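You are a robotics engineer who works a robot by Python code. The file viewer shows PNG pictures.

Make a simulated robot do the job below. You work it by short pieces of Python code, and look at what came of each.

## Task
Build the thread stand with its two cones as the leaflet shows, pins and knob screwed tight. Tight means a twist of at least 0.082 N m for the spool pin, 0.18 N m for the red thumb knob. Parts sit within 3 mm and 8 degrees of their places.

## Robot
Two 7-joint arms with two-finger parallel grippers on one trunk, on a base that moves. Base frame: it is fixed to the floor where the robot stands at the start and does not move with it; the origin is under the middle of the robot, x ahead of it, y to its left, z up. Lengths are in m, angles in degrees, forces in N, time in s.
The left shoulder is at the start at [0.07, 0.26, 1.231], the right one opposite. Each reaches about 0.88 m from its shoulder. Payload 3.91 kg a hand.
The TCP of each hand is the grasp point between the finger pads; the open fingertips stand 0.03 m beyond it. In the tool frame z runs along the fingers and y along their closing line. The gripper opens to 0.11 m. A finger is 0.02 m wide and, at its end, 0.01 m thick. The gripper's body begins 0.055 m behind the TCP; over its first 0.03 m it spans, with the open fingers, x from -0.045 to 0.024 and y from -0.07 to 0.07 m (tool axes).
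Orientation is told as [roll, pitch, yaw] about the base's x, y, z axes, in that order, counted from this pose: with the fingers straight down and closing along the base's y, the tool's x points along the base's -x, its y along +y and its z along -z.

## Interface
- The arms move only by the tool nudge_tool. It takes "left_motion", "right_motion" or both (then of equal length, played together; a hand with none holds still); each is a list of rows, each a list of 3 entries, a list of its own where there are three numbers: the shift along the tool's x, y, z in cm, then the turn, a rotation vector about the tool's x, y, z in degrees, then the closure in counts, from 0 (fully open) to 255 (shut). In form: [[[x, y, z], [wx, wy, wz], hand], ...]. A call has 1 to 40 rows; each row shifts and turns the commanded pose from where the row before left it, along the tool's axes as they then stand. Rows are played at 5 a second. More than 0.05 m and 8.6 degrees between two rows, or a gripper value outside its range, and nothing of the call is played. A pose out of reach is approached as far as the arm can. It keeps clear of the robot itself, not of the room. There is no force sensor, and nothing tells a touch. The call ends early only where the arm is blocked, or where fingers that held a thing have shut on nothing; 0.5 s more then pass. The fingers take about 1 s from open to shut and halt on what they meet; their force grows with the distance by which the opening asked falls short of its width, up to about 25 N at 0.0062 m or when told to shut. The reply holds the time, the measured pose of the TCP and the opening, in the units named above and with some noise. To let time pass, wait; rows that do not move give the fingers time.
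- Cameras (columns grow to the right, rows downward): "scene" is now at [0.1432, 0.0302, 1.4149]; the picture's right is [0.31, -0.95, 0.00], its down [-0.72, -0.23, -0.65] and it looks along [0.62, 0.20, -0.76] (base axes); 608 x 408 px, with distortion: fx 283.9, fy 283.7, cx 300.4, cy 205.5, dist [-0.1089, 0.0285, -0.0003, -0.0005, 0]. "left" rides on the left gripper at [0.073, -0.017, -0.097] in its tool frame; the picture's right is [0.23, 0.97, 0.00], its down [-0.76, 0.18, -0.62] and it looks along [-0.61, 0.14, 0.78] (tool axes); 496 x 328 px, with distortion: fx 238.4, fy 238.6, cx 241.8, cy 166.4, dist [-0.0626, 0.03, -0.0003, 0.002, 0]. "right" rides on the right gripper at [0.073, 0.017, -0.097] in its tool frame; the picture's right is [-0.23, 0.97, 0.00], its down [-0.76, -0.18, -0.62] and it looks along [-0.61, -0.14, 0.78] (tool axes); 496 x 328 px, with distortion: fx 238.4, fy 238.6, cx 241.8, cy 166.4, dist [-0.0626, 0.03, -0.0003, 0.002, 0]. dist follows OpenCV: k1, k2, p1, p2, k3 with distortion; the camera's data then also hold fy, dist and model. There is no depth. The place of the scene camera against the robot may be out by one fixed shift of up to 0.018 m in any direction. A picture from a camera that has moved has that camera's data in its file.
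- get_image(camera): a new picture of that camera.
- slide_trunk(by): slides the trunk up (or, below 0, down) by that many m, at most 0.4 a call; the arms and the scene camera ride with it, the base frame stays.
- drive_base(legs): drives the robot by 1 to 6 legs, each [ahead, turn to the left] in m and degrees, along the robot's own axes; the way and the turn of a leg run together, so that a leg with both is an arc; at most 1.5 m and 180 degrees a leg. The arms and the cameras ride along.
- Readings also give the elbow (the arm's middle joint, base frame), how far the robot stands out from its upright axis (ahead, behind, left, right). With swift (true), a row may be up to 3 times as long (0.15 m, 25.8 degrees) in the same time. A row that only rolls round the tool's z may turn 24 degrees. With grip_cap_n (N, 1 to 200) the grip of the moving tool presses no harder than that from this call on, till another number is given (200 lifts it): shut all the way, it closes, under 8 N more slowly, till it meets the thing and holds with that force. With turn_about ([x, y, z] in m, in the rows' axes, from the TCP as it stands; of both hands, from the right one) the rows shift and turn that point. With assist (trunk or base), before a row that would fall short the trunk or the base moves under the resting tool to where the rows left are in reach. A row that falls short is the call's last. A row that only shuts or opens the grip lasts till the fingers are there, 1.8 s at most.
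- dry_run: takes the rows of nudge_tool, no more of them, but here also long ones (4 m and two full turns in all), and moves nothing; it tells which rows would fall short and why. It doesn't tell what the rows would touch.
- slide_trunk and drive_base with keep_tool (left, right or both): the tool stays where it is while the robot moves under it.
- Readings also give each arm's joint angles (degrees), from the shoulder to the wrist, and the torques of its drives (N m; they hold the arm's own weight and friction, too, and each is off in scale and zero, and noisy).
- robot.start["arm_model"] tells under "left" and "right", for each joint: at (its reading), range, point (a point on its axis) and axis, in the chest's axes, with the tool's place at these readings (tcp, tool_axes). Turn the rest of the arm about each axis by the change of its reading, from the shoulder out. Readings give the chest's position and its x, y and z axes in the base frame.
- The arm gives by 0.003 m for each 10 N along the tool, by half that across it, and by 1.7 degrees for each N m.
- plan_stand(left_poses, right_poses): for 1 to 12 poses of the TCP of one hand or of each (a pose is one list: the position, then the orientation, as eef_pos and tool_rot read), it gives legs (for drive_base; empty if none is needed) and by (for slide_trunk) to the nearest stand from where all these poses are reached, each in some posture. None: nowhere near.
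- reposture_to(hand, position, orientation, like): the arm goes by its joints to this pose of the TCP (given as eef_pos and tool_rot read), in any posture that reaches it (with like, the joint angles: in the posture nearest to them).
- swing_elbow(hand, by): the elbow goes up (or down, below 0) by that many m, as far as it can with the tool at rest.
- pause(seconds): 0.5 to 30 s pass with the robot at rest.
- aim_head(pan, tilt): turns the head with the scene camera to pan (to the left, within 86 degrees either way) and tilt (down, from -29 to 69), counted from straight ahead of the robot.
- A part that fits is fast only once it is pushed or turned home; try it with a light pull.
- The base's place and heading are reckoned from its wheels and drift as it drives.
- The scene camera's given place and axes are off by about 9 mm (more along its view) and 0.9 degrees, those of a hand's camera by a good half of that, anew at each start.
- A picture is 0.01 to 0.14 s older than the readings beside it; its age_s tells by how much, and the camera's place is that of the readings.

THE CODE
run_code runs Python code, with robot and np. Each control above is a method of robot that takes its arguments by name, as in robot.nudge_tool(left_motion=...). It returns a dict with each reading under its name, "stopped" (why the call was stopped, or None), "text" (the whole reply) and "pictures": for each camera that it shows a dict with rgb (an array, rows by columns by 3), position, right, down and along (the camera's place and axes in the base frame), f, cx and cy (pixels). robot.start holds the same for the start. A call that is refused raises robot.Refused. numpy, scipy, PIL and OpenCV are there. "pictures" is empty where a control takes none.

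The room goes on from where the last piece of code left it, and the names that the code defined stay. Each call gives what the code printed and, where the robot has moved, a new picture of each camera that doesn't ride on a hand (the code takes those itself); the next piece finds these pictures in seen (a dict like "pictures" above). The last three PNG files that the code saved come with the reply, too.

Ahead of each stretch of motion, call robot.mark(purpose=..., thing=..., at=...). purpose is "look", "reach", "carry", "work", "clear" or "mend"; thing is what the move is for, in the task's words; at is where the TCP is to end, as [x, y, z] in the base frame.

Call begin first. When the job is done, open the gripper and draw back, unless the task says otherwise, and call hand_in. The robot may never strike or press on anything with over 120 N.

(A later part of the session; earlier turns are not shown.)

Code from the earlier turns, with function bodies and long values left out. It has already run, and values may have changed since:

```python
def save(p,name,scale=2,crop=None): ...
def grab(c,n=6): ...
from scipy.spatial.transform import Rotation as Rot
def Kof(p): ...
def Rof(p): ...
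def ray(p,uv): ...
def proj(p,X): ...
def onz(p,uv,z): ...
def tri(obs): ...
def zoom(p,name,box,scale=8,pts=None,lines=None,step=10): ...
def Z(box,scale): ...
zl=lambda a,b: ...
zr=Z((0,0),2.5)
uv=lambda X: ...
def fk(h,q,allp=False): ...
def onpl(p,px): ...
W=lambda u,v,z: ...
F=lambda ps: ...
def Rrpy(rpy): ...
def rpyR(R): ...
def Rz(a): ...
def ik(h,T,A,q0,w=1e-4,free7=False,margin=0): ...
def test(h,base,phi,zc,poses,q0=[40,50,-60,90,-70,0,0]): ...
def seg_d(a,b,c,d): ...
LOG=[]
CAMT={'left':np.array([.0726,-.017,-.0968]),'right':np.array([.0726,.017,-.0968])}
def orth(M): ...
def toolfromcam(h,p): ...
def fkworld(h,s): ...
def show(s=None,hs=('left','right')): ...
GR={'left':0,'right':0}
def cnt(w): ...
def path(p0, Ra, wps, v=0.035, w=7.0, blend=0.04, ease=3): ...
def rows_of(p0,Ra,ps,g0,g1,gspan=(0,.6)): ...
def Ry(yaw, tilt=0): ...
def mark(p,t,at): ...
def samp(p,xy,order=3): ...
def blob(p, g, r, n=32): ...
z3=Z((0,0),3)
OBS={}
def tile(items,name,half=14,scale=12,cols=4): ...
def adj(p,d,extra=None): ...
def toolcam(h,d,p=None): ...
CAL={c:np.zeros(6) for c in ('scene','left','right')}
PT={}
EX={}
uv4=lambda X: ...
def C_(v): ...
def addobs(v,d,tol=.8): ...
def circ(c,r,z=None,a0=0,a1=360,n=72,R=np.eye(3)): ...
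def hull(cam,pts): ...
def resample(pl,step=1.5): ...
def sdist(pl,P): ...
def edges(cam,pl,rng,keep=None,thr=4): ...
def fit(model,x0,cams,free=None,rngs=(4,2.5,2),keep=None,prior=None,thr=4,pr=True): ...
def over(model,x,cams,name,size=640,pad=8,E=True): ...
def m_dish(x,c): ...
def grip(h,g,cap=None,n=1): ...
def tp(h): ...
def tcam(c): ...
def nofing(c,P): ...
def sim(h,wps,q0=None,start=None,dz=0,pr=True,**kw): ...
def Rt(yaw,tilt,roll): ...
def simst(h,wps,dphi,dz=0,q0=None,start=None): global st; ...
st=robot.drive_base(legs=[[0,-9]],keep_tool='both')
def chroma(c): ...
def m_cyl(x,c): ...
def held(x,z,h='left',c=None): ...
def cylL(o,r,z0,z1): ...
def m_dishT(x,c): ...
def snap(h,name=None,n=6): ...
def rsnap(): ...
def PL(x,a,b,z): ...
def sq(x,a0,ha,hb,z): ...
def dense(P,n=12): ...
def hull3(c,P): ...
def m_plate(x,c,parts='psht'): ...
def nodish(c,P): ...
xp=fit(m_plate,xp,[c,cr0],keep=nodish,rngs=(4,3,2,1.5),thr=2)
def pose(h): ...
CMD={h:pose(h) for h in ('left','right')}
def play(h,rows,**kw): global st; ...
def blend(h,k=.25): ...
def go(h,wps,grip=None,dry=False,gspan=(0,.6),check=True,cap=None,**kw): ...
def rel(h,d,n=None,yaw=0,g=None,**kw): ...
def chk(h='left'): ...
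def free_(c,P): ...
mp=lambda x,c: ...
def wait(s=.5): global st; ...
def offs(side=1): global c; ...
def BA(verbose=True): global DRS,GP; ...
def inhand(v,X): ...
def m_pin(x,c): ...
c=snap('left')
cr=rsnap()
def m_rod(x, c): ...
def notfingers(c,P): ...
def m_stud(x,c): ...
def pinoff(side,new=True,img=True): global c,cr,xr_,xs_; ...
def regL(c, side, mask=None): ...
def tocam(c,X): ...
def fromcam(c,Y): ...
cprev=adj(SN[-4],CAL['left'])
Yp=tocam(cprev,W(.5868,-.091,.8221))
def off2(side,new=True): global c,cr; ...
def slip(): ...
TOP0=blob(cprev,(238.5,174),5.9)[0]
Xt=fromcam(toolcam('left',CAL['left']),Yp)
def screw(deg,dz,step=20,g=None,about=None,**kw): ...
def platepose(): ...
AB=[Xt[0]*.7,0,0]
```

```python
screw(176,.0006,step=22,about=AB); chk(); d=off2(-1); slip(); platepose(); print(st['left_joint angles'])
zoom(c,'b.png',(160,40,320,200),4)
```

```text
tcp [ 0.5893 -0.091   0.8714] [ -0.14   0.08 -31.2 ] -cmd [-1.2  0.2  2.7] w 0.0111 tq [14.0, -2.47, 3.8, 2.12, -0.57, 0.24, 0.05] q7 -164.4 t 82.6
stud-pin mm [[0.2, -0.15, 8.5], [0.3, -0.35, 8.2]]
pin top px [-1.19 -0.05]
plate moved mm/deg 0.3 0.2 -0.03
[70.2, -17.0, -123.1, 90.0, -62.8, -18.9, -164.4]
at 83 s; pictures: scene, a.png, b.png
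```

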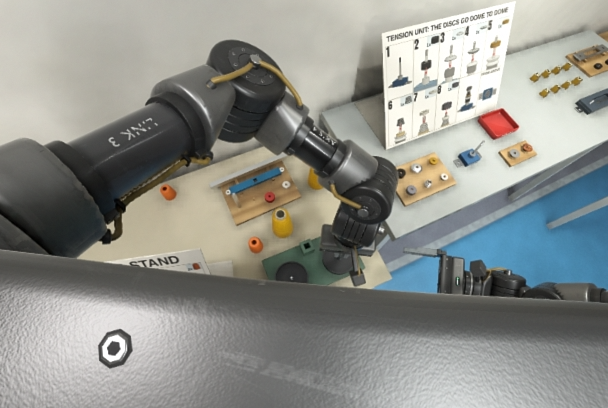

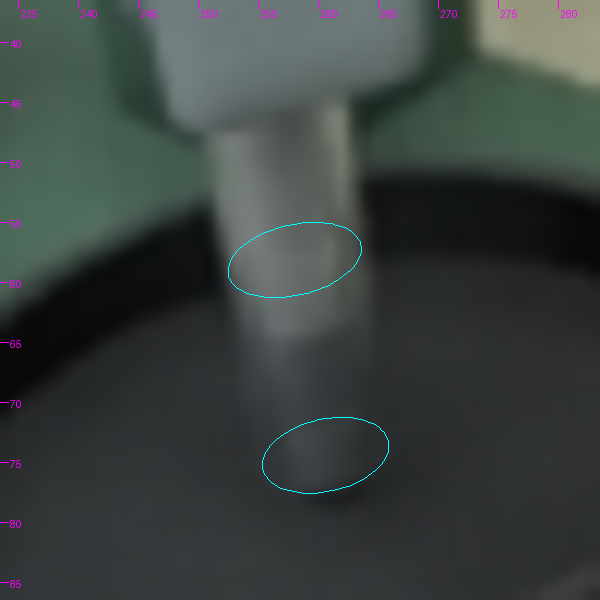

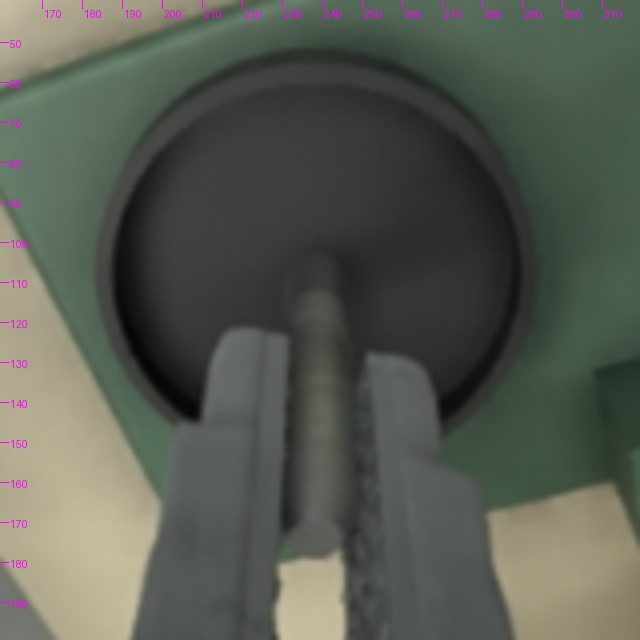

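```python
Rh=Rt(52,71,180); Pc=W(.552,-.130,.793); ph=Pc-.03*Rh[:,2]+.0096*Rh[:,0]
print(uv4(ph),'underside',[uv(ph+Rh@[-.045,y,-.055]) for y in (-.07,.07)],'cam',uv(ph+Rh@CAMT['right']))
P_=np.mean([s['right_eef_pos'] for s in LOG[-20:]],0); R_=Rot.from_matrix([Rrpy(s['right_tool_rot']) for s in LOG[-20:]]).mean().as_matrix(); CMD['right']=(P_,R_)
mark('reach','thread stand base',ph)
go('right',[(ph+W(-.01,-.01,.025),Rh),(ph+[0,0,.004],Rh)],grip=255,v=.025,blend=.015); chk('right')
c2_=snap('right'); zoom(c2_,'a.png',(60,0,400,200),4,step=20,pts=np.array([Pc]))
```

```text
[ 0.5365 -0.1499  0.8118] underside [array([ 0.44 , -0.159,  0.787]), array([ 0.551, -0.246,  0.787])] cam [ 0.508 -0.214  0.912]
tcp [ 0.5363 -0.1494  0.8171] [  -0.19   71.26 -127.92] -cmd [-0.1  0.4  0.9] w 0.0 tq [8.62, 9.28, 3.1, 6.75, 1.14, 0.99, 0.12] q7 -149.2 t 84.5
at 85 s; pictures: scene, a.png
```

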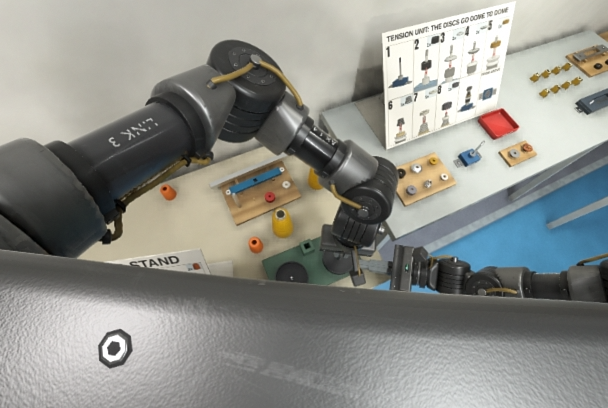

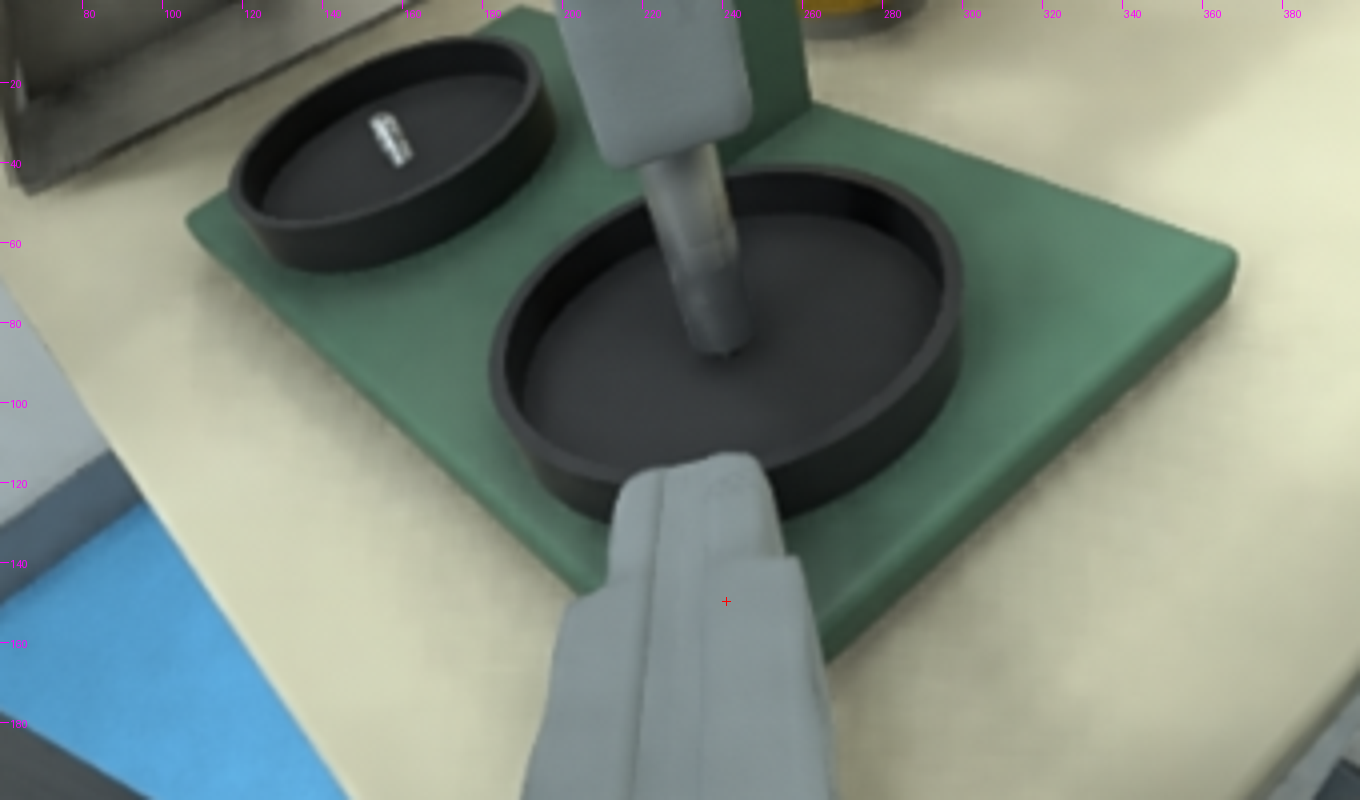

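```python
sc=adj(grab('scene'),CAL['scene'])
for z in (.85,.86): print(uv(onz(C_('R2'),z3(429,52),z)),uv(onz(C_('R2'),z3(778,516),z)))
X,e=tri([(C_('R2'),z3(429,52)),(C_('R0'),zr(716,418))]); print(uv(X),e)
p,R=pose('right'); box=np.array([[x,y,z] for x in (-.045,.024) for y in (-.06,.06) for z in (-.055,-.085)])@R.T+p; print([uv(b).tolist() for b in box])
zoom(sc,'a.png',(330,200,500,310),7,pts=np.r_[box,[X]]); zoom(c2_,'b.png',(0,0,496,328),2,step=20,pts=np.array([X]))
```

```text
[ 0.567 -0.23   0.85 ] [ 0.998 -0.24   0.85 ]
[ 0.568 -0.227  0.86 ] [ 0.99  -0.236  0.86 ]
[ 0.566 -0.231  0.845] [[0.5, -0.6], [-0.5, 0.5]]
[[0.448, -0.165, 0.792], [0.431, -0.188, 0.802], [0.543, -0.239, 0.792], [0.526, -0.261, 0.802], [0.462, -0.148, 0.858], [0.444, -0.17, 0.867], [0.557, -0.221, 0.857], [0.539, -0.244, 0.867]]
at 85 s; pictures: a.png, b.png
```

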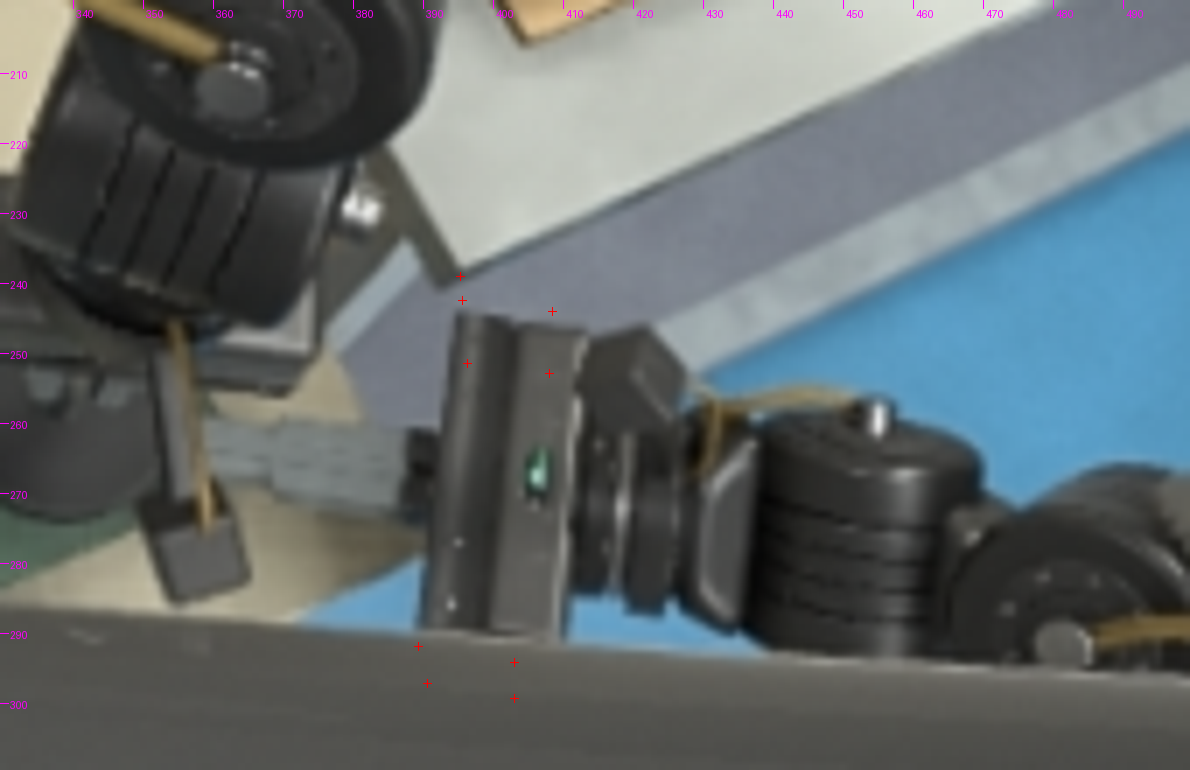

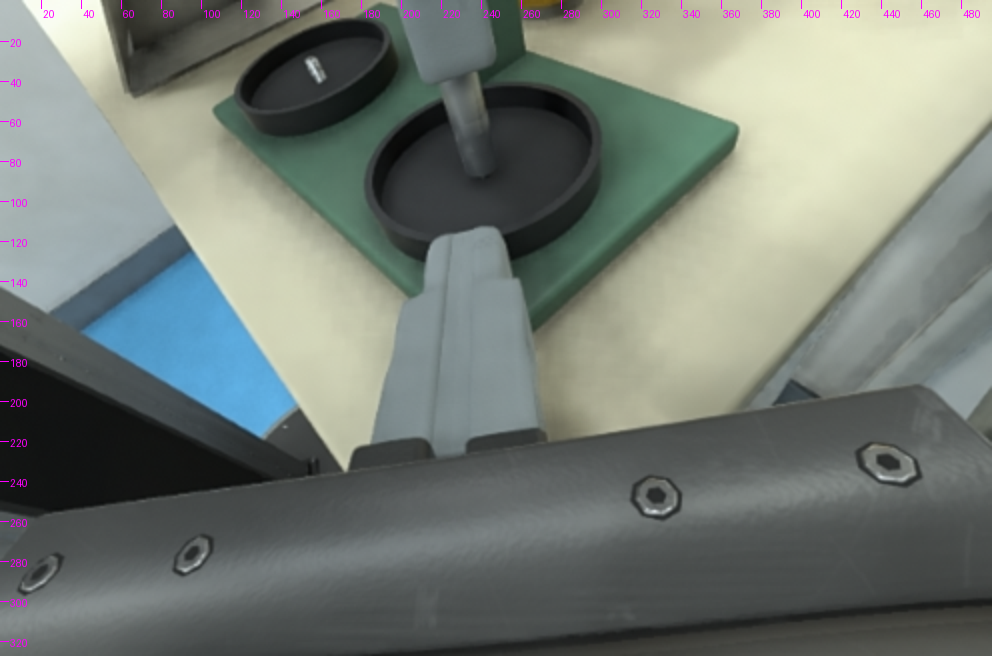

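```python
mark('work','thread stand base',ph)
rel('right',(0,0,-.0085),n=4); chk('right')
RC=snap('right')
mark('work','spool pin',W(.589,-.09,.869))
def rewind(deg,w,dz=0,about=None):
    g=cnt(w); n=int(np.ceil(deg/23.9)); kw={} if about is None else dict(turn_about=[float(a) for a in about])
    return play('left',[[[0,0,0],[0,0,0],g]]+[[[0,0,dz*100/n],[0,0,-deg/n],g]]*n,**kw)
def pinlook(side):
    global c,cr
    c=snap('left'); cr=rsnap(); ct=tcam(c)
    a,b=regL(c,side); A=uv4(fromcam(ct,tocam(c,a))); B=uv4(fromcam(ct,tocam(c,b)))
    g,r=blob(c,proj(ct,W(A[0],A[1],A[2]+.0693))[0],5.9); o,d=ray(c,g); t=((a-o)[:2]@d[:2])/(d[:2]@d[:2]); T=o+t*d
    print('stud in hand mm',A*1000,B*1000,'top px',g.round(1),round(r,1),'top above stud top %.1f'%((T[2]-a[2])*1000),'miss',(uv4(T-a)*1000)[:2])
    m=proj(cr,PL(xp,xp['tu'],side*xp['tv'],.80))[0]; zoom(cr,'a.png',(m[0]-25,m[1]-30,m[0]+25,m[1]+20),10,step=5); zoom(c,'b.png',(190,80,290,200),5)
    return A
rewind(330,.022,dz=-.002,about=AB); chk(); A=pinlook(-1)
```

```text
tcp [ 0.5368 -0.1498  0.8126] [   0.44   72.13 -127.37] -cmd [ 0.4 -0.   5. ] w 0.0 tq [5.56, 10.74, 0.67, 0.13, -0.43, -1.13, 0.2] q7 -149.0 t 85.5
tcp [ 0.589  -0.0907  0.8697] [ -0.19   0.02 -60.92] -cmd [-1.4  0.7 -1. ] w 0.0221 tq [14.13, -4.44, 5.28, 4.37, -0.28, 0.02, 0.08] q7 158.6 t 89.3
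stud in hand mm [ -0.   -0.2 -61.7] [ -0.2  -0.5 -61.5] top px [237.6 176.3] 6.0 top above stud top 69.3 miss [0.1 0. ]
at 89 s; pictures: scene, a.png, b.png
```

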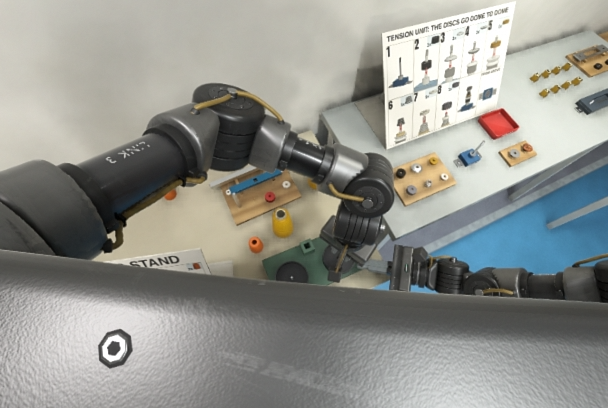

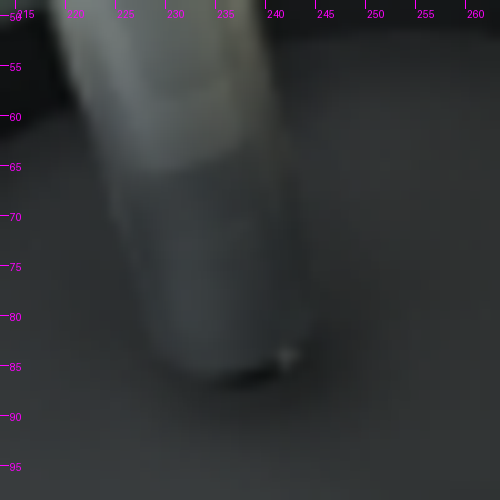

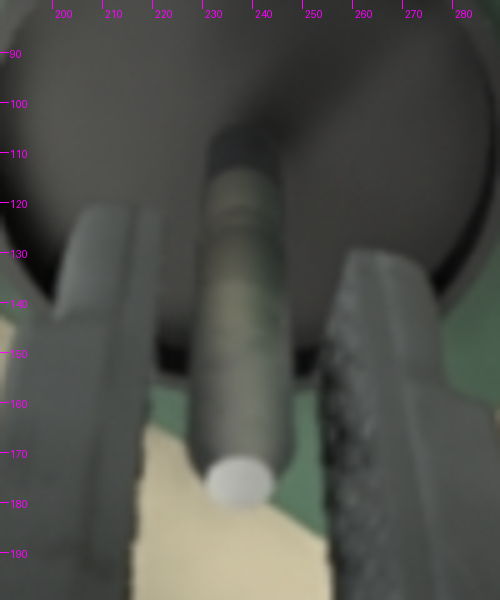

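```python
def stroke(deg,dz,step=22):
    n=int(np.ceil(deg/step)); ok=play('left',[[[0,0,0],[0,0,0],255]]+[[[0,0,dz*100/n],[0,0,deg/n],255]]*n); chk(); return ok
stroke(326,.0012); A=pinlook(-1); y=platepose()
rewind(330,.022); chk(); A=pinlook(-1)
```

```text
tcp [ 0.5892 -0.0903  0.8696] [ -0.2    0.05 -27.11] -cmd [-1.2  1.1  0.2] w 0.0112 tq [16.18, -3.49, 5.02, 2.63, -0.44, 0.05, 0.1] q7 -161.2 t 93.4
stud in hand mm [  0.2   0.4 -61.1] [  0.3   0.  -61.3] top px [238.2 176.3] 5.9 top above stud top 68.3 miss [0. 0.]
plate moved mm/deg -0.8 1.1 0.17
tcp [ 0.5883 -0.0894  0.8707] [ -0.04  -0.13 -56.94] -cmd [-2.   2.   1.3] w 0.0223 tq [14.65, -4.81, 4.8, 4.08, -0.1, 0.08, 0.16] q7 161.5 t 97.1
stud in hand mm [  0.9  -0.1 -61.6] [  0.7  -0.2 -61.4] top px [237.3 176.9] 5.9 top above stud top 68.3 miss [-0.1 -0.1]
at 97 s; pictures: scene, a.png, b.png
```

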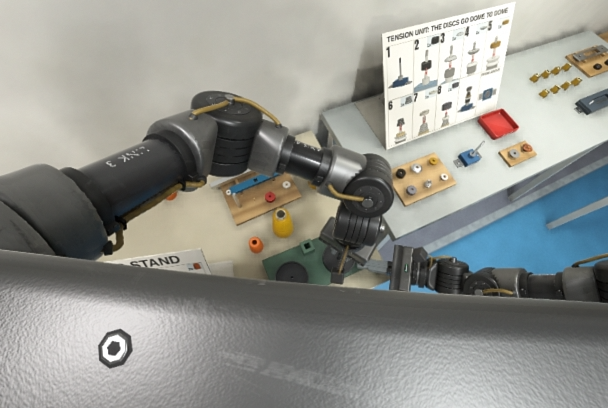

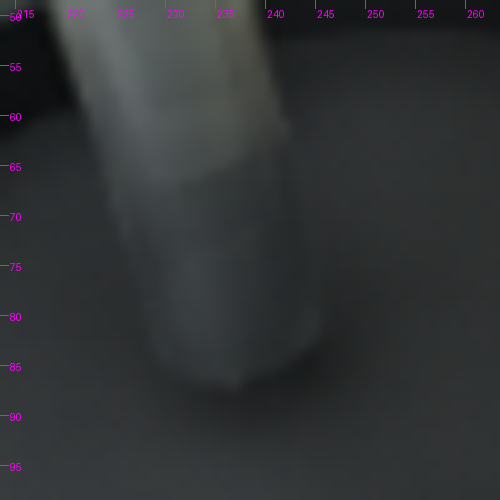

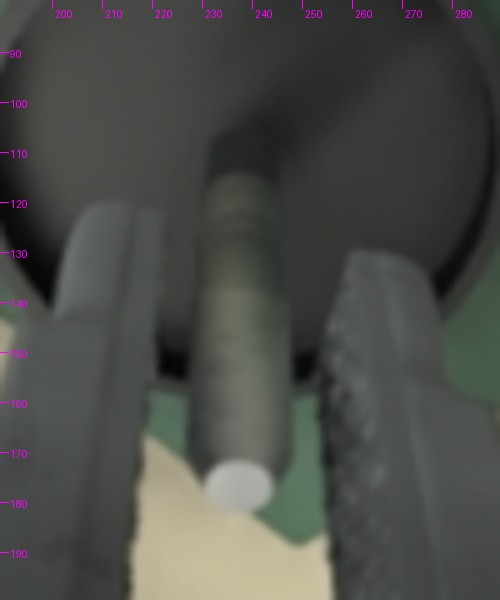

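```python
stroke(328,.0012); A=pinlook(-1); y=platepose()
```

```text
tcp [ 0.5881 -0.0898  0.87  ] [ -0.03  -0.17 -25.55] -cmd [-2.2  1.6  1.7] w 0.0116 tq [14.79, -2.99, 4.04, 2.21, -0.36, 0.0, 0.23] q7 -158.3 t 101.0
stud in hand mm [  0.7   0.3 -60.7] [  0.8   0.1 -60.7] top px [238.  176.8] 5.9 top above stud top 67.3 miss [-0.  -0.1]
plate moved mm/deg -0.6 1.2 0.15
at 101 s; pictures: scene, a.png, b.png
```

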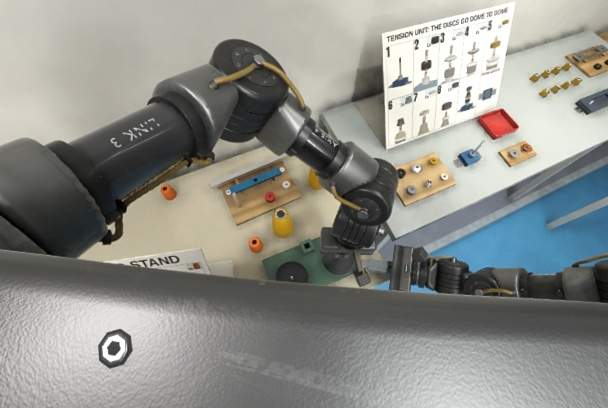

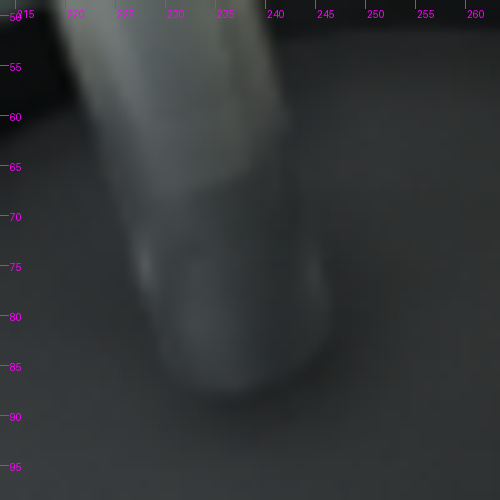

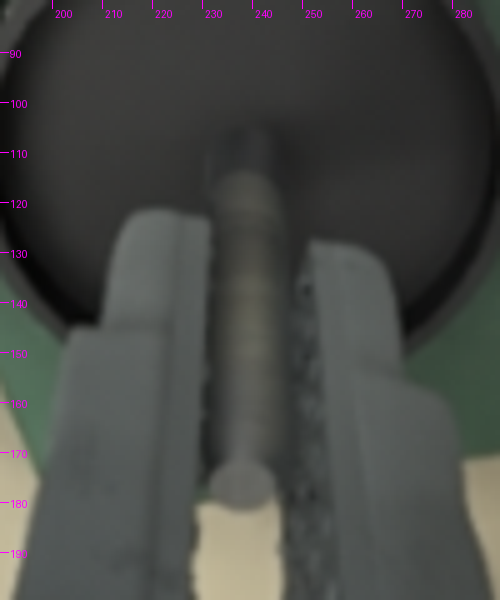

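```python
def rewind(deg,w,dz=0,A=None):
    g=cnt(w); n=int(np.ceil(deg/23.9)); s=[0,0,0] if A is None else [float(-A[0]*70),float(A[1]*70),0]
    return play('left',[[[0,0,0],[0,0,0],g]]+([[s,[0,0,0],g]] if A is not None else [])+[[[0,0,dz*100/n],[0,0,-deg/n],g]]*n)
rewind(328,.022,A=A); chk(); A=pinlook(-1)
stroke(110,.0004); A=pinlook(-1)
screw(110,.0004,step=22); chk(); A=pinlook(-1); y=platepose()
```

```text
tcp [ 0.5909 -0.0917  0.8666] [ -0.23   0.07 -56.72] -cmd [ 0.  -0.3 -1.6] w 0.0223 tq [14.16, -5.02, 5.19, 4.16, -0.34, 0.18, 0.17] q7 162.0 t 104.9
stud in hand mm [ -0.6  -0.9 -58.7] [ -0.7  -1.2 -58.7] top px [236.4 176.6] 6.1 top above stud top 67.4 miss [0.1 0.1]
tcp [ 0.5881 -0.0906  0.8668] [  -0.13    0.02 -166.89] -cmd [-2.7  0.8 -1. ] w 0.0113 tq [17.71, -2.43, 5.63, 2.91, -0.95, -0.07, 0.13] q7 56.7 t 106.8
stud in hand mm [ -0.7   0.2 -57.8] [ -1.3   0.9 -58.4] top px [237.  179.1] 5.9 top above stud top 68.1 miss [-0.3  0.7]
tcp [ 0.5893 -0.0897  0.8661] [-0.04  0.02 82.9 ] -cmd [-1.6  1.7 -1.3] w 0.0113 tq [17.65, -5.33, 6.54, 2.09, 0.09, -0.31, 0.05] q7 -53.7 t 108.3
stud in hand mm [ -0.6   0.4 -57.7] [ -1.3   0.1 -57.9] top px [238.8 177.6] 6.2 top above stud top 66.8 miss [0.1 0. ]
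plate moved mm/deg -0.7 1.2 0.18
at 108 s; pictures: scene, a.png, b.png
```

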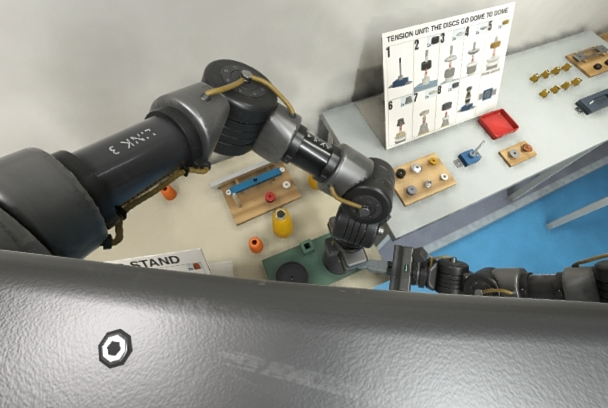

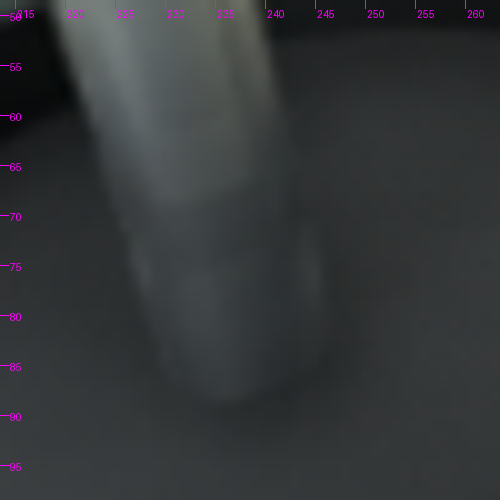

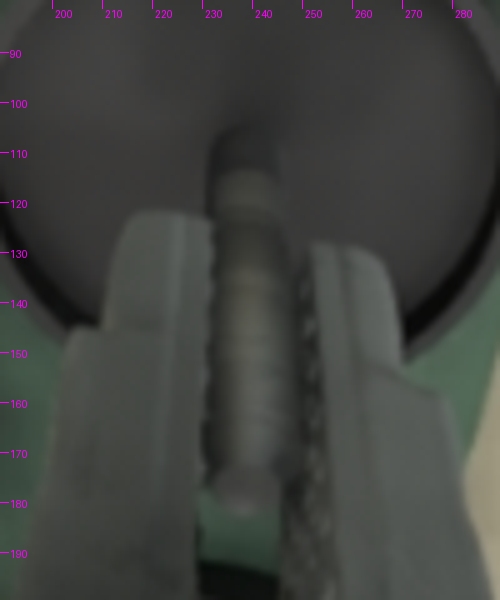

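```python
screw(115,.0006,step=23); chk(); A=pinlook(-1); y=platepose()
```

```text
tcp [ 0.5905 -0.0914  0.8662] [ -0.01   0.02 -32.07] -cmd [-0.4 -0.  -0.7] w 0.0114 tq [14.99, -4.59, 6.22, 3.03, -0.09, 0.32, 0.0] q7 -165.2 t 109.7
stud in hand mm [ -0.8   0.4 -57.3] [ -0.8   0.2 -57.2] top px [239.  177.4] 6.2 top above stud top 66.4 miss [-0.  -0.1]
plate moved mm/deg -1.1 1.1 0.15
at 110 s; pictures: scene, a.png, b.png
```

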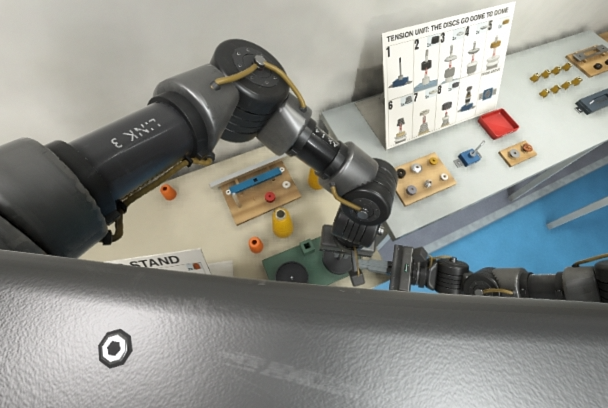

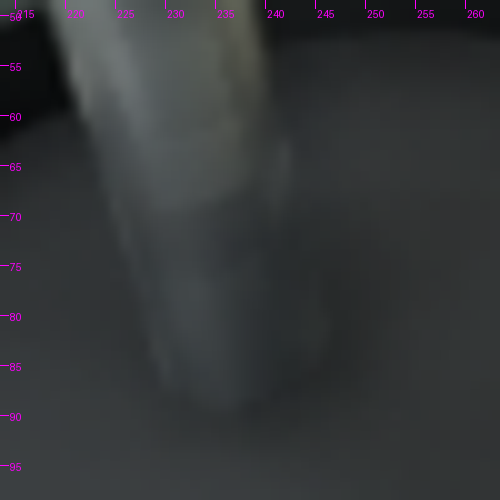

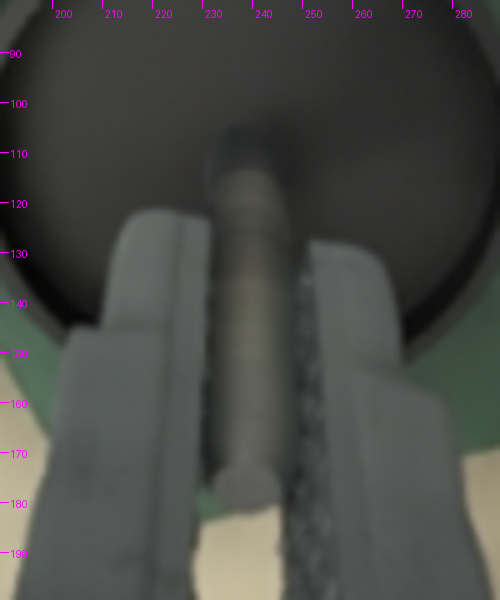

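```python
rewind(330,.022,dz=-.001,A=A*.6); chk(); A=pinlook(-1)
stroke(110,.0005); A=pinlook(-1)
screw(110,.0005,step=22); chk(); A=pinlook(-1); y=platepose()
```

```text
tcp [ 0.5898 -0.0905  0.8677] [ -0.06  -0.06 -61.89] -cmd [-0.9  0.6 -0.1] w 0.0219 tq [13.87, -4.9, 5.61, 3.41, -0.14, -0.01, 0.11] q7 157.1 t 113.6
stud in hand mm [  0.3  -1.  -59.4] [  0.   -1.3 -59.1] top px [236.2 176.1] 6.1 top above stud top 66.5 miss [0.1 0.1]
tcp [ 0.5881 -0.0904  0.8672] [  -0.12   -0.13 -172.25] -cmd [-2.6  0.7 -0.2] w 0.0113 tq [15.9, -2.68, 4.54, 2.63, -0.91, -0.03, -0.11] q7 51.4 t 115.7
stud in hand mm [  0.1   0.2 -59.1] [ -0.6   0.8 -59.6] top px [238.3 176.1] 6.1 top above stud top 66.0 miss [ 0.  -0.1]
tcp [ 0.589  -0.091   0.8673] [ 0.06  0.17 78.02] -cmd [-1.6  0.   0.5] w 0.0114 tq [16.68, -2.02, 4.53, 1.09, -1.27, -0.3, -0.16] q7 -57.7 t 117.0
stud in hand mm [  1.4   0.3 -59.2] [  0.8   0.  -59.4] top px [238.2 177.6] 5.9 top above stud top 66.0 miss [0.1 0. ]
plate moved mm/deg -0.6 1.4 0.17
at 117 s; pictures: scene, a.png, b.png
```

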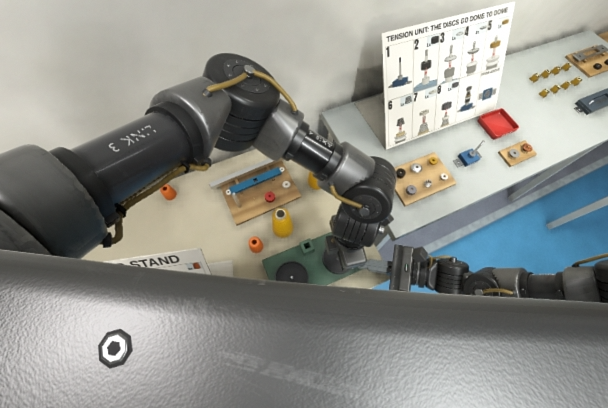

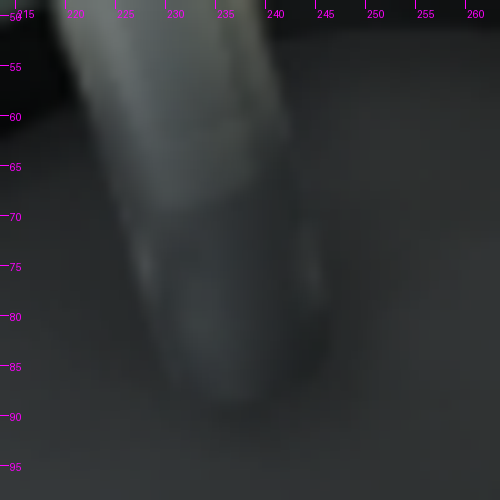

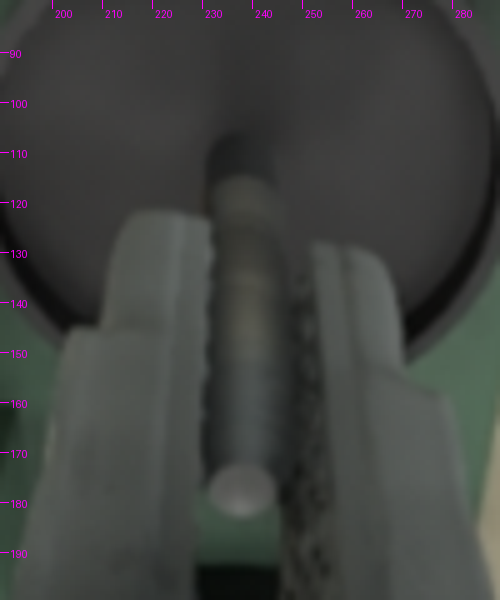

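```python
rel('left',(0,0,.003),n=2); chk(); A=pinlook(-1)
```

```text
tcp [ 0.589  -0.091   0.8673] [ 0.07  0.17 77.93] -cmd [-1.6  0.1 -2.5] w 0.0113 tq [17.61, -1.05, 4.23, 1.98, -1.68, -0.21, -0.06] q7 -57.6 t 117.6
stud in hand mm [  1.4   0.3 -59.1] [  0.8   0.  -59.4] top px [238.3 177.4] 5.8 top above stud top 65.9 miss [0.1 0. ]
at 118 s; pictures: scene, a.png, b.png
```

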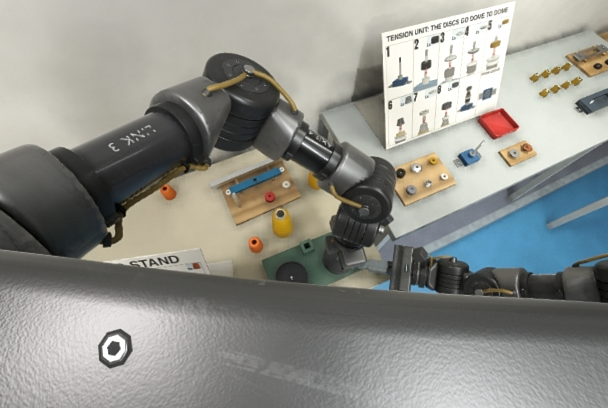

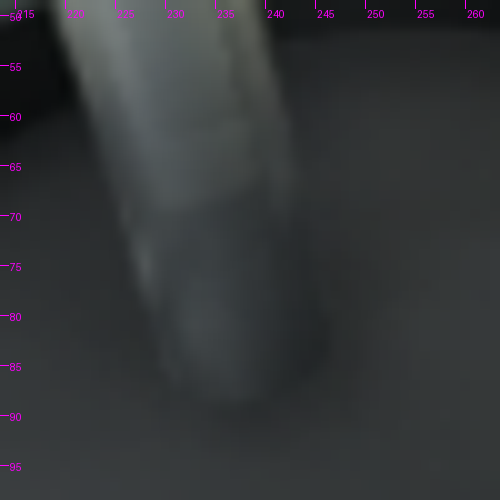

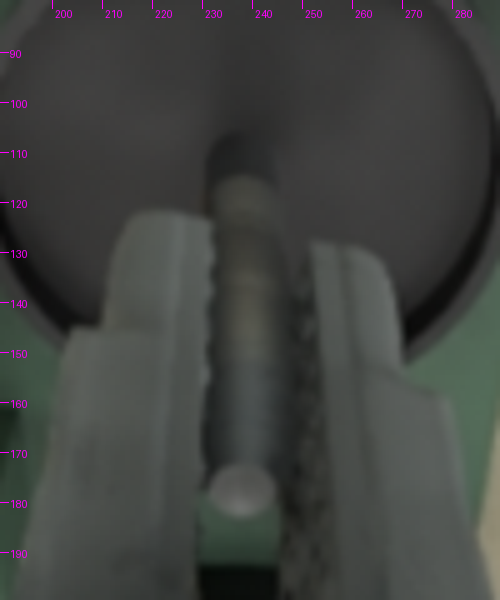

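```python
print('cam housing radius',[np.linalg.norm((onz(sc,px,z)-W(.589,-.091,0))[:2]).round(3) for px in ((354,286),(365,282)) for z in (.96,1.0)])
mark('clear','spool pin',W(.589,-.09,.93))
grip('left',cnt(.026))
mark('reach','spool pin',W(.8348,.0938,.86))
p,R=CMD['left']
wp=[(W(.59,-.091,.935),Ry(85)),(W(.72,-.04,.95),Ry(125)),(W(.8348,.0938,.94),Ry(172)),(W(.8348,.0938,.905),Ry(180))]
go('left',wp,blend=.02,w=8); chk()
c=snap('left','L13')
def auto(v,d,tol=2.5):
    c=C_(v); n0=list(d)[0]; g,_=blob(c,proj(c,PT[n0])[0],d[n0]); sh=g-proj(c,PT[n0])[0]
    addobs(v,{n:(proj(c,PT[n])[0]+sh,r) for n,r in d.items()},tol=tol); BA(False)
    print(v,(EX[v]*1000).round(1),{n:(proj(C_(v),PT[n])[0]-OBS[v,n][0]).round(1).tolist() for n in d})
auto('L13',dict(barh=7,pinB=5,eyeL=4,knob=3.2,wash=10.5)); A=inhand('L13',PT['pinB']); print(A)
zoom(C_('L13'),'a.png',(150,0,450,200),3,step=20,pts=np.array(list(PT.values())))
```

```text
cam housing radius [np.float64(0.093), np.float64(0.099), np.float64(0.09), np.float64(0.094)]
tcp [0.8331 0.0946 0.9043] [   0.03   -0.36 -180.04] -cmd [-1.3  0.6 -0.5] w 0.026 tq [17.53, 1.65, 6.03, 2.99, -0.33, -0.01, 0.07] q7 10.2 t 122.2
L13 [-0.1 -0.1  0.6 -0.3  0.1  0. ] {'barh': [0.0, -0.0], 'pinB': [0.0, 0.1], 'eyeL': [-0.1, -0.1], 'knob': [0.1, 0.1], 'wash': [-0.0, 0.1]}
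[-0.0018  0.0004 -0.0381]
at 122 s; pictures: scene, a.png
```

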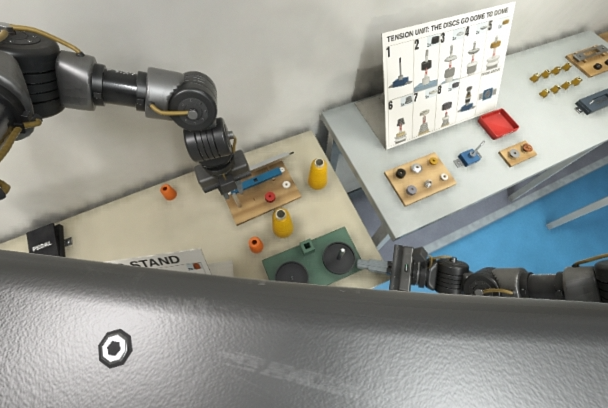

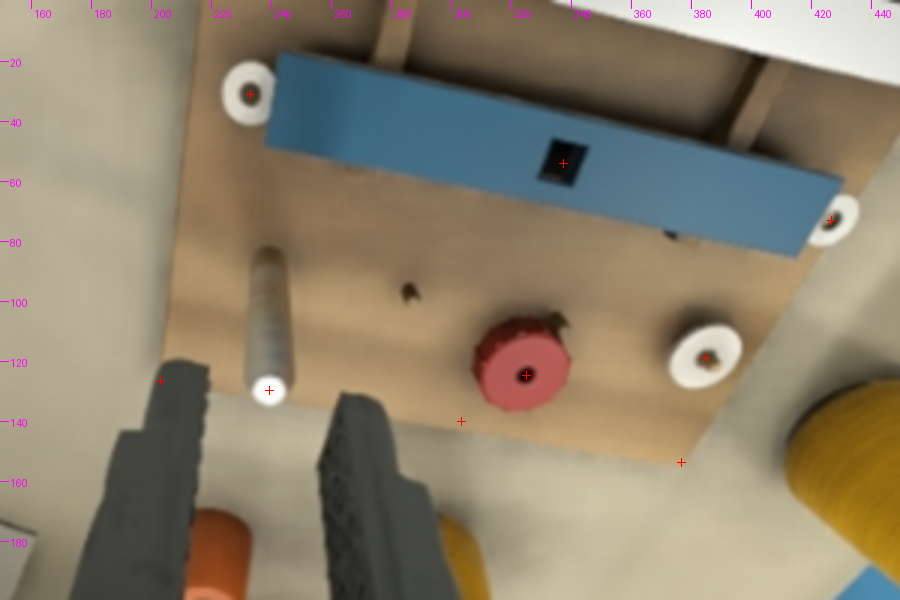

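```python
def level(h,k=.7):
    p,R=pose(h); CMD[h]=(CMD[h][0],orth((1-k)*CMD[h][1]+k*R))
level('left'); p,R=CMD['left']
go('left',[(p+W(.0012,-.0002,-.0437),Ry(180))],v=.015,check=False); chk()
c=snap('left','L14'); auto('L14',dict(barh=8.5,pinB=5.9,eyeL=5,knob=3.6,wash=12)); A=inhand('L14',PT['pinB']); print(A)
```

```text
tcp [0.8345 0.0949 0.8612] [  -0.27    0.24 -180.2 ] -cmd [-0.8  0.8  0.1] w 0.026 tq [17.15, 2.07, 4.65, 3.1, -0.14, 0.04, 0.08] q7 4.7 t 123.7
L14 [ 0.3 -0.1 -0.6  0.7 -0.2 -0.3] {'barh': [0.1, 0.1], 'pinB': [0.1, 0.1], 'eyeL': [0.0, -0.1], 'knob': [0.1, -0.1], 'wash': [-0.4, -0.0]}
[-0.      0.0005  0.005 ]
at 124 s; pictures: scene
```

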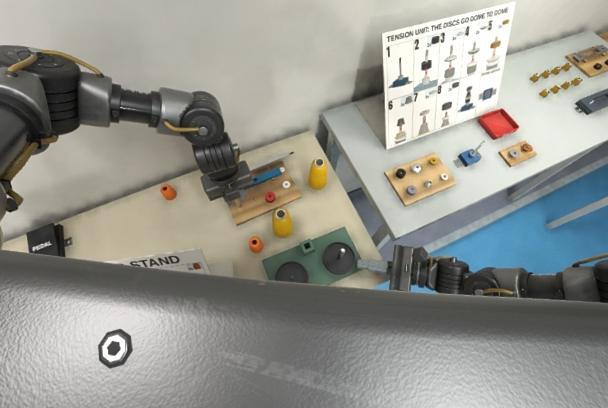

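```python
grip('left',255); chk(); assert .008<st['left_gripper_width']<.0135
blend('left')
mark('carry','spool pin',W(.591,.039,.873))
p,R=CMD['left']
wp=[(p+[0,0,.065],R),(W(.79,.065,.945),Ry(205)),(W(.70,.052,.945),Ry(240)),(W(.591,.039,.925),Ry(278)),(W(.591,.039,.893),Ry(282))]
sim('left',wp); go('left',wp,blend=.015,w=8); chk()
c=snap('left'); cr=rsnap(); slip(); o=pinoff(1,new=False); import shutil; shutil.copy('a.png','b.png'); d=off2(1,False)
```

```text
tcp [0.8348 0.0946 0.8607] [  -0.14    0.3  -180.23] -cmd [-0.5  0.5 -0.5] w 0.0111 tq [18.41, 3.06, 5.51, 2.65, -0.21, 0.0, 0.03] q7 4.6 t 124.5
left 20 rows; q [  62.   -1. -115.  117.  -82.  -36.  162.] err 0.000 elbow [0.81 0.12 1.19] leaflet 0.13 
    min [  62.   -2. -115.   97.  -84.  -36.    5.] max [  76.   30. -107.  123.  -60.  -20.  164.]
tcp [0.5896 0.0382 0.8923] [  0.45   0.03 -77.92] -cmd [-1.1 -0.6 -0.5] w 0.011 tq [13.99, -1.88, 5.03, 5.07, -0.27, 0.16, 0.15] q7 164.4 t 128.8
pin top px [ 0.05 -1.04]
{'u': 0.5903, 'v': 0.039, 'z0': 0.8199, 'r': 0.0052} n 55 med 0.44
{'u': 0.6019, 'v': -0.0246, 'z': 0.7917, 'yaw': -0.0018} n 686 med 0.41
{'dish': [1.22, 0.56], 'plate': [0.92, 1.21]} gap 11.5 pin-hand [ 0.2  0.6 -0.4]
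stud-pin mm [[0.4, 0.55, -12.2], [0.5, 0.75, -12.1]]
at 129 s; pictures: scene, b.png, a.png
```

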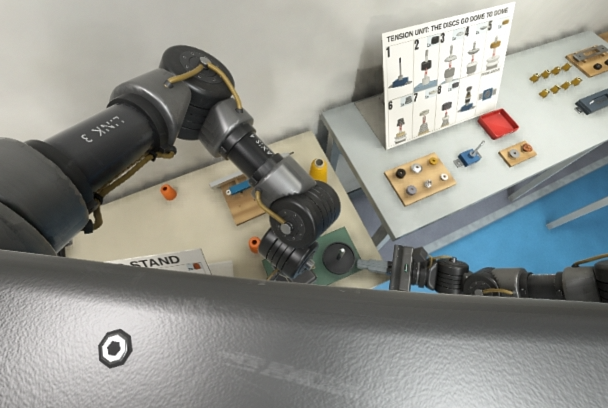

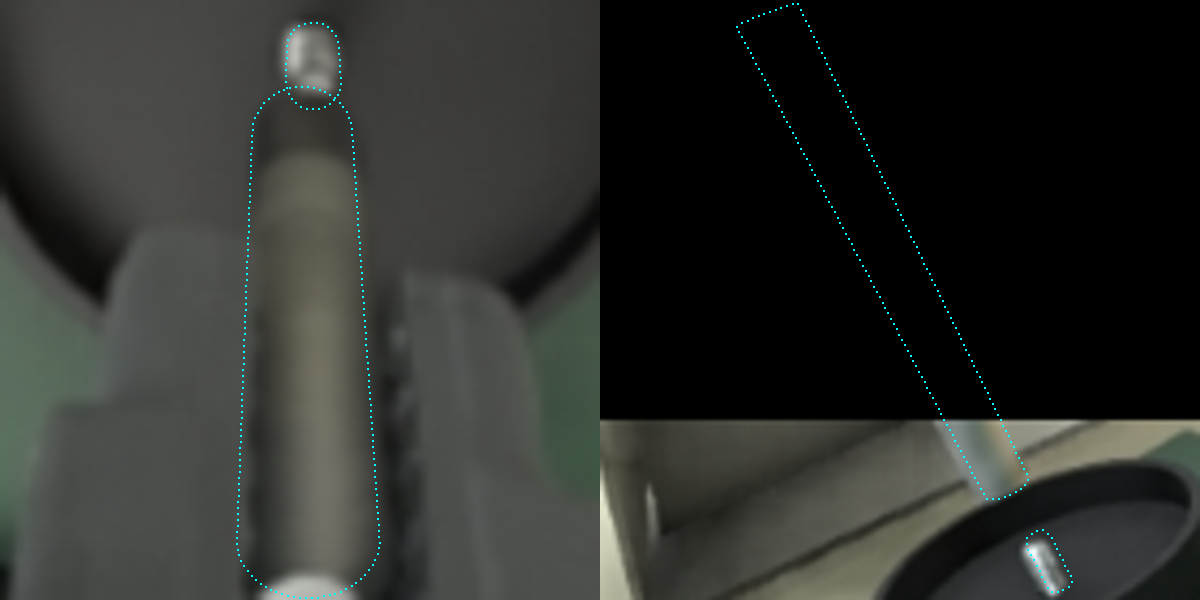

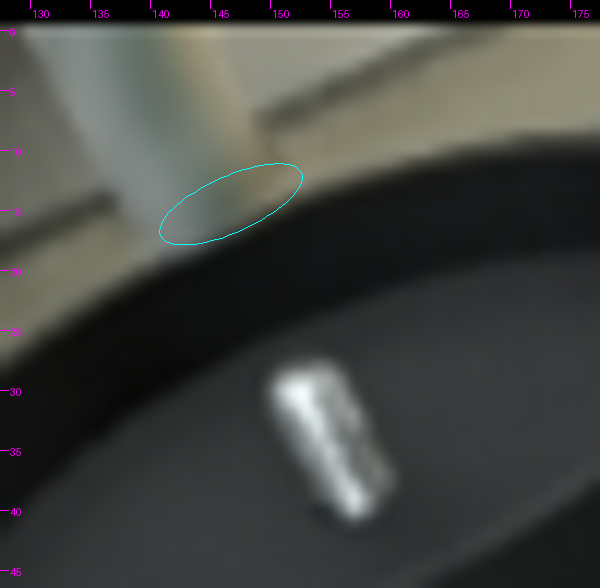

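```python
def regR():
    global RC,cr
    y=fit(lambda x,c_:m_plate(dict(x,zl=.003),c_,'ps'),xp,[cr],free=['u','v','z','yaw'],keep=lambda c_,P:notfingers(c_,P)&nodish(c_,P),thr=2,rngs=(4,2,1.5))
    a=(xp['yaw']-y['yaw'])*573; RC=dict(RC); RC['position']=Rz(a)@(RC['position']-W(y['u'],y['v'],y['z']))+W(xp['u'],xp['v'],xp['z'])
    for k in ('right','down','along'): RC[k]=Rz(a)@RC[k]
    cr=dict(RC,rgb=cr['rgb'])
regR()
level('left',.45); p,R=CMD['left']
go('left',[(p+W(0,0,-.0105),Ry(282))],v=.004,ease=2,check=False); chk(); d=off2(1)
s=uv4(PL(xp,xp['tu'],xp['tv'],.8082)); b=s-d; m=proj(cr,W(*s))[0]
zoom(cr,'a.png',(m[0]-25,m[1]-30,m[0]+25,m[1]+20),12,lines=cylL(b,.006,b[2],b[2]+.015)+cylL(s,.003,.797,.807),step=5); zoom(c,'b.png',(215,85,265,135),12,step=5)
```

```text
{'u': 0.6007, 'v': -0.0248, 'z': 0.7922, 'yaw': -0.0014} n 370 med 0.2
tcp [0.592  0.0386 0.881 ] [ -0.3   -0.1  -78.06] -cmd [ 1.  -0.1 -1. ] w 0.011 tq [13.44, -1.67, 4.19, 4.82, -0.12, -0.02, -0.06] q7 160.6 t 130.1
stud-pin mm [[-0.5, 0.05, -1.1], [-0.4, 0.25, -1.1]]
at 130 s; pictures: scene, a.png, b.png
```

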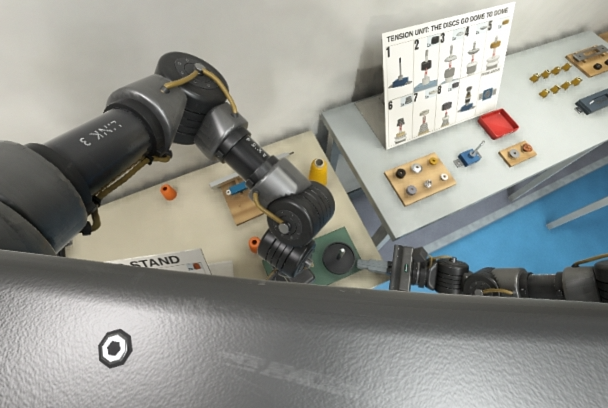

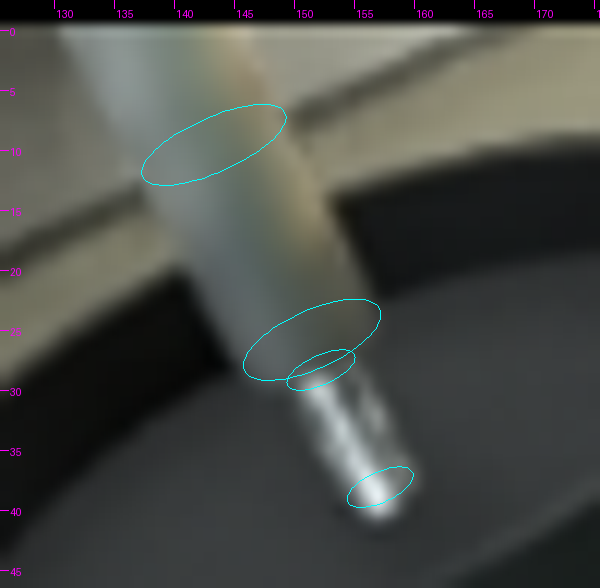

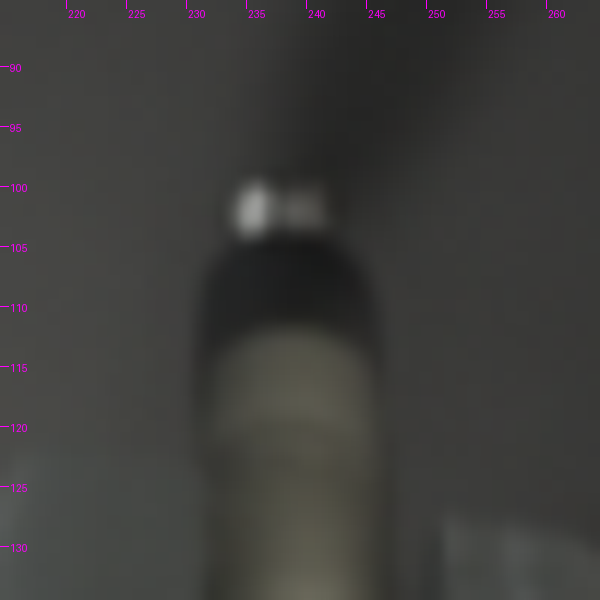

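```python
rel('left',(0,0,-.004),n=3); chk(); d=off2(1); slip()
if d[2]>.002:
    rel('left',(d[0]*.5,d[1]*.5,-(.009-d[2])),n=4); chk(); d=off2(1); slip()
```

```text
tcp [0.5917 0.038  0.8793] [ -0.27  -0.14 -78.11] -cmd [ 0.7 -0.8  1.3] w 0.011 tq [13.57, -2.48, 4.26, 4.1, -0.09, 0.27, -0.04] q7 160.0 t 131.0
stud-pin mm [[-0.2, 0.65, 1.4], [-0.1, 0.95, 1.5]]
pin top px [ 0.2  -1.02]
at 131 s; pictures: scene, a.png
```

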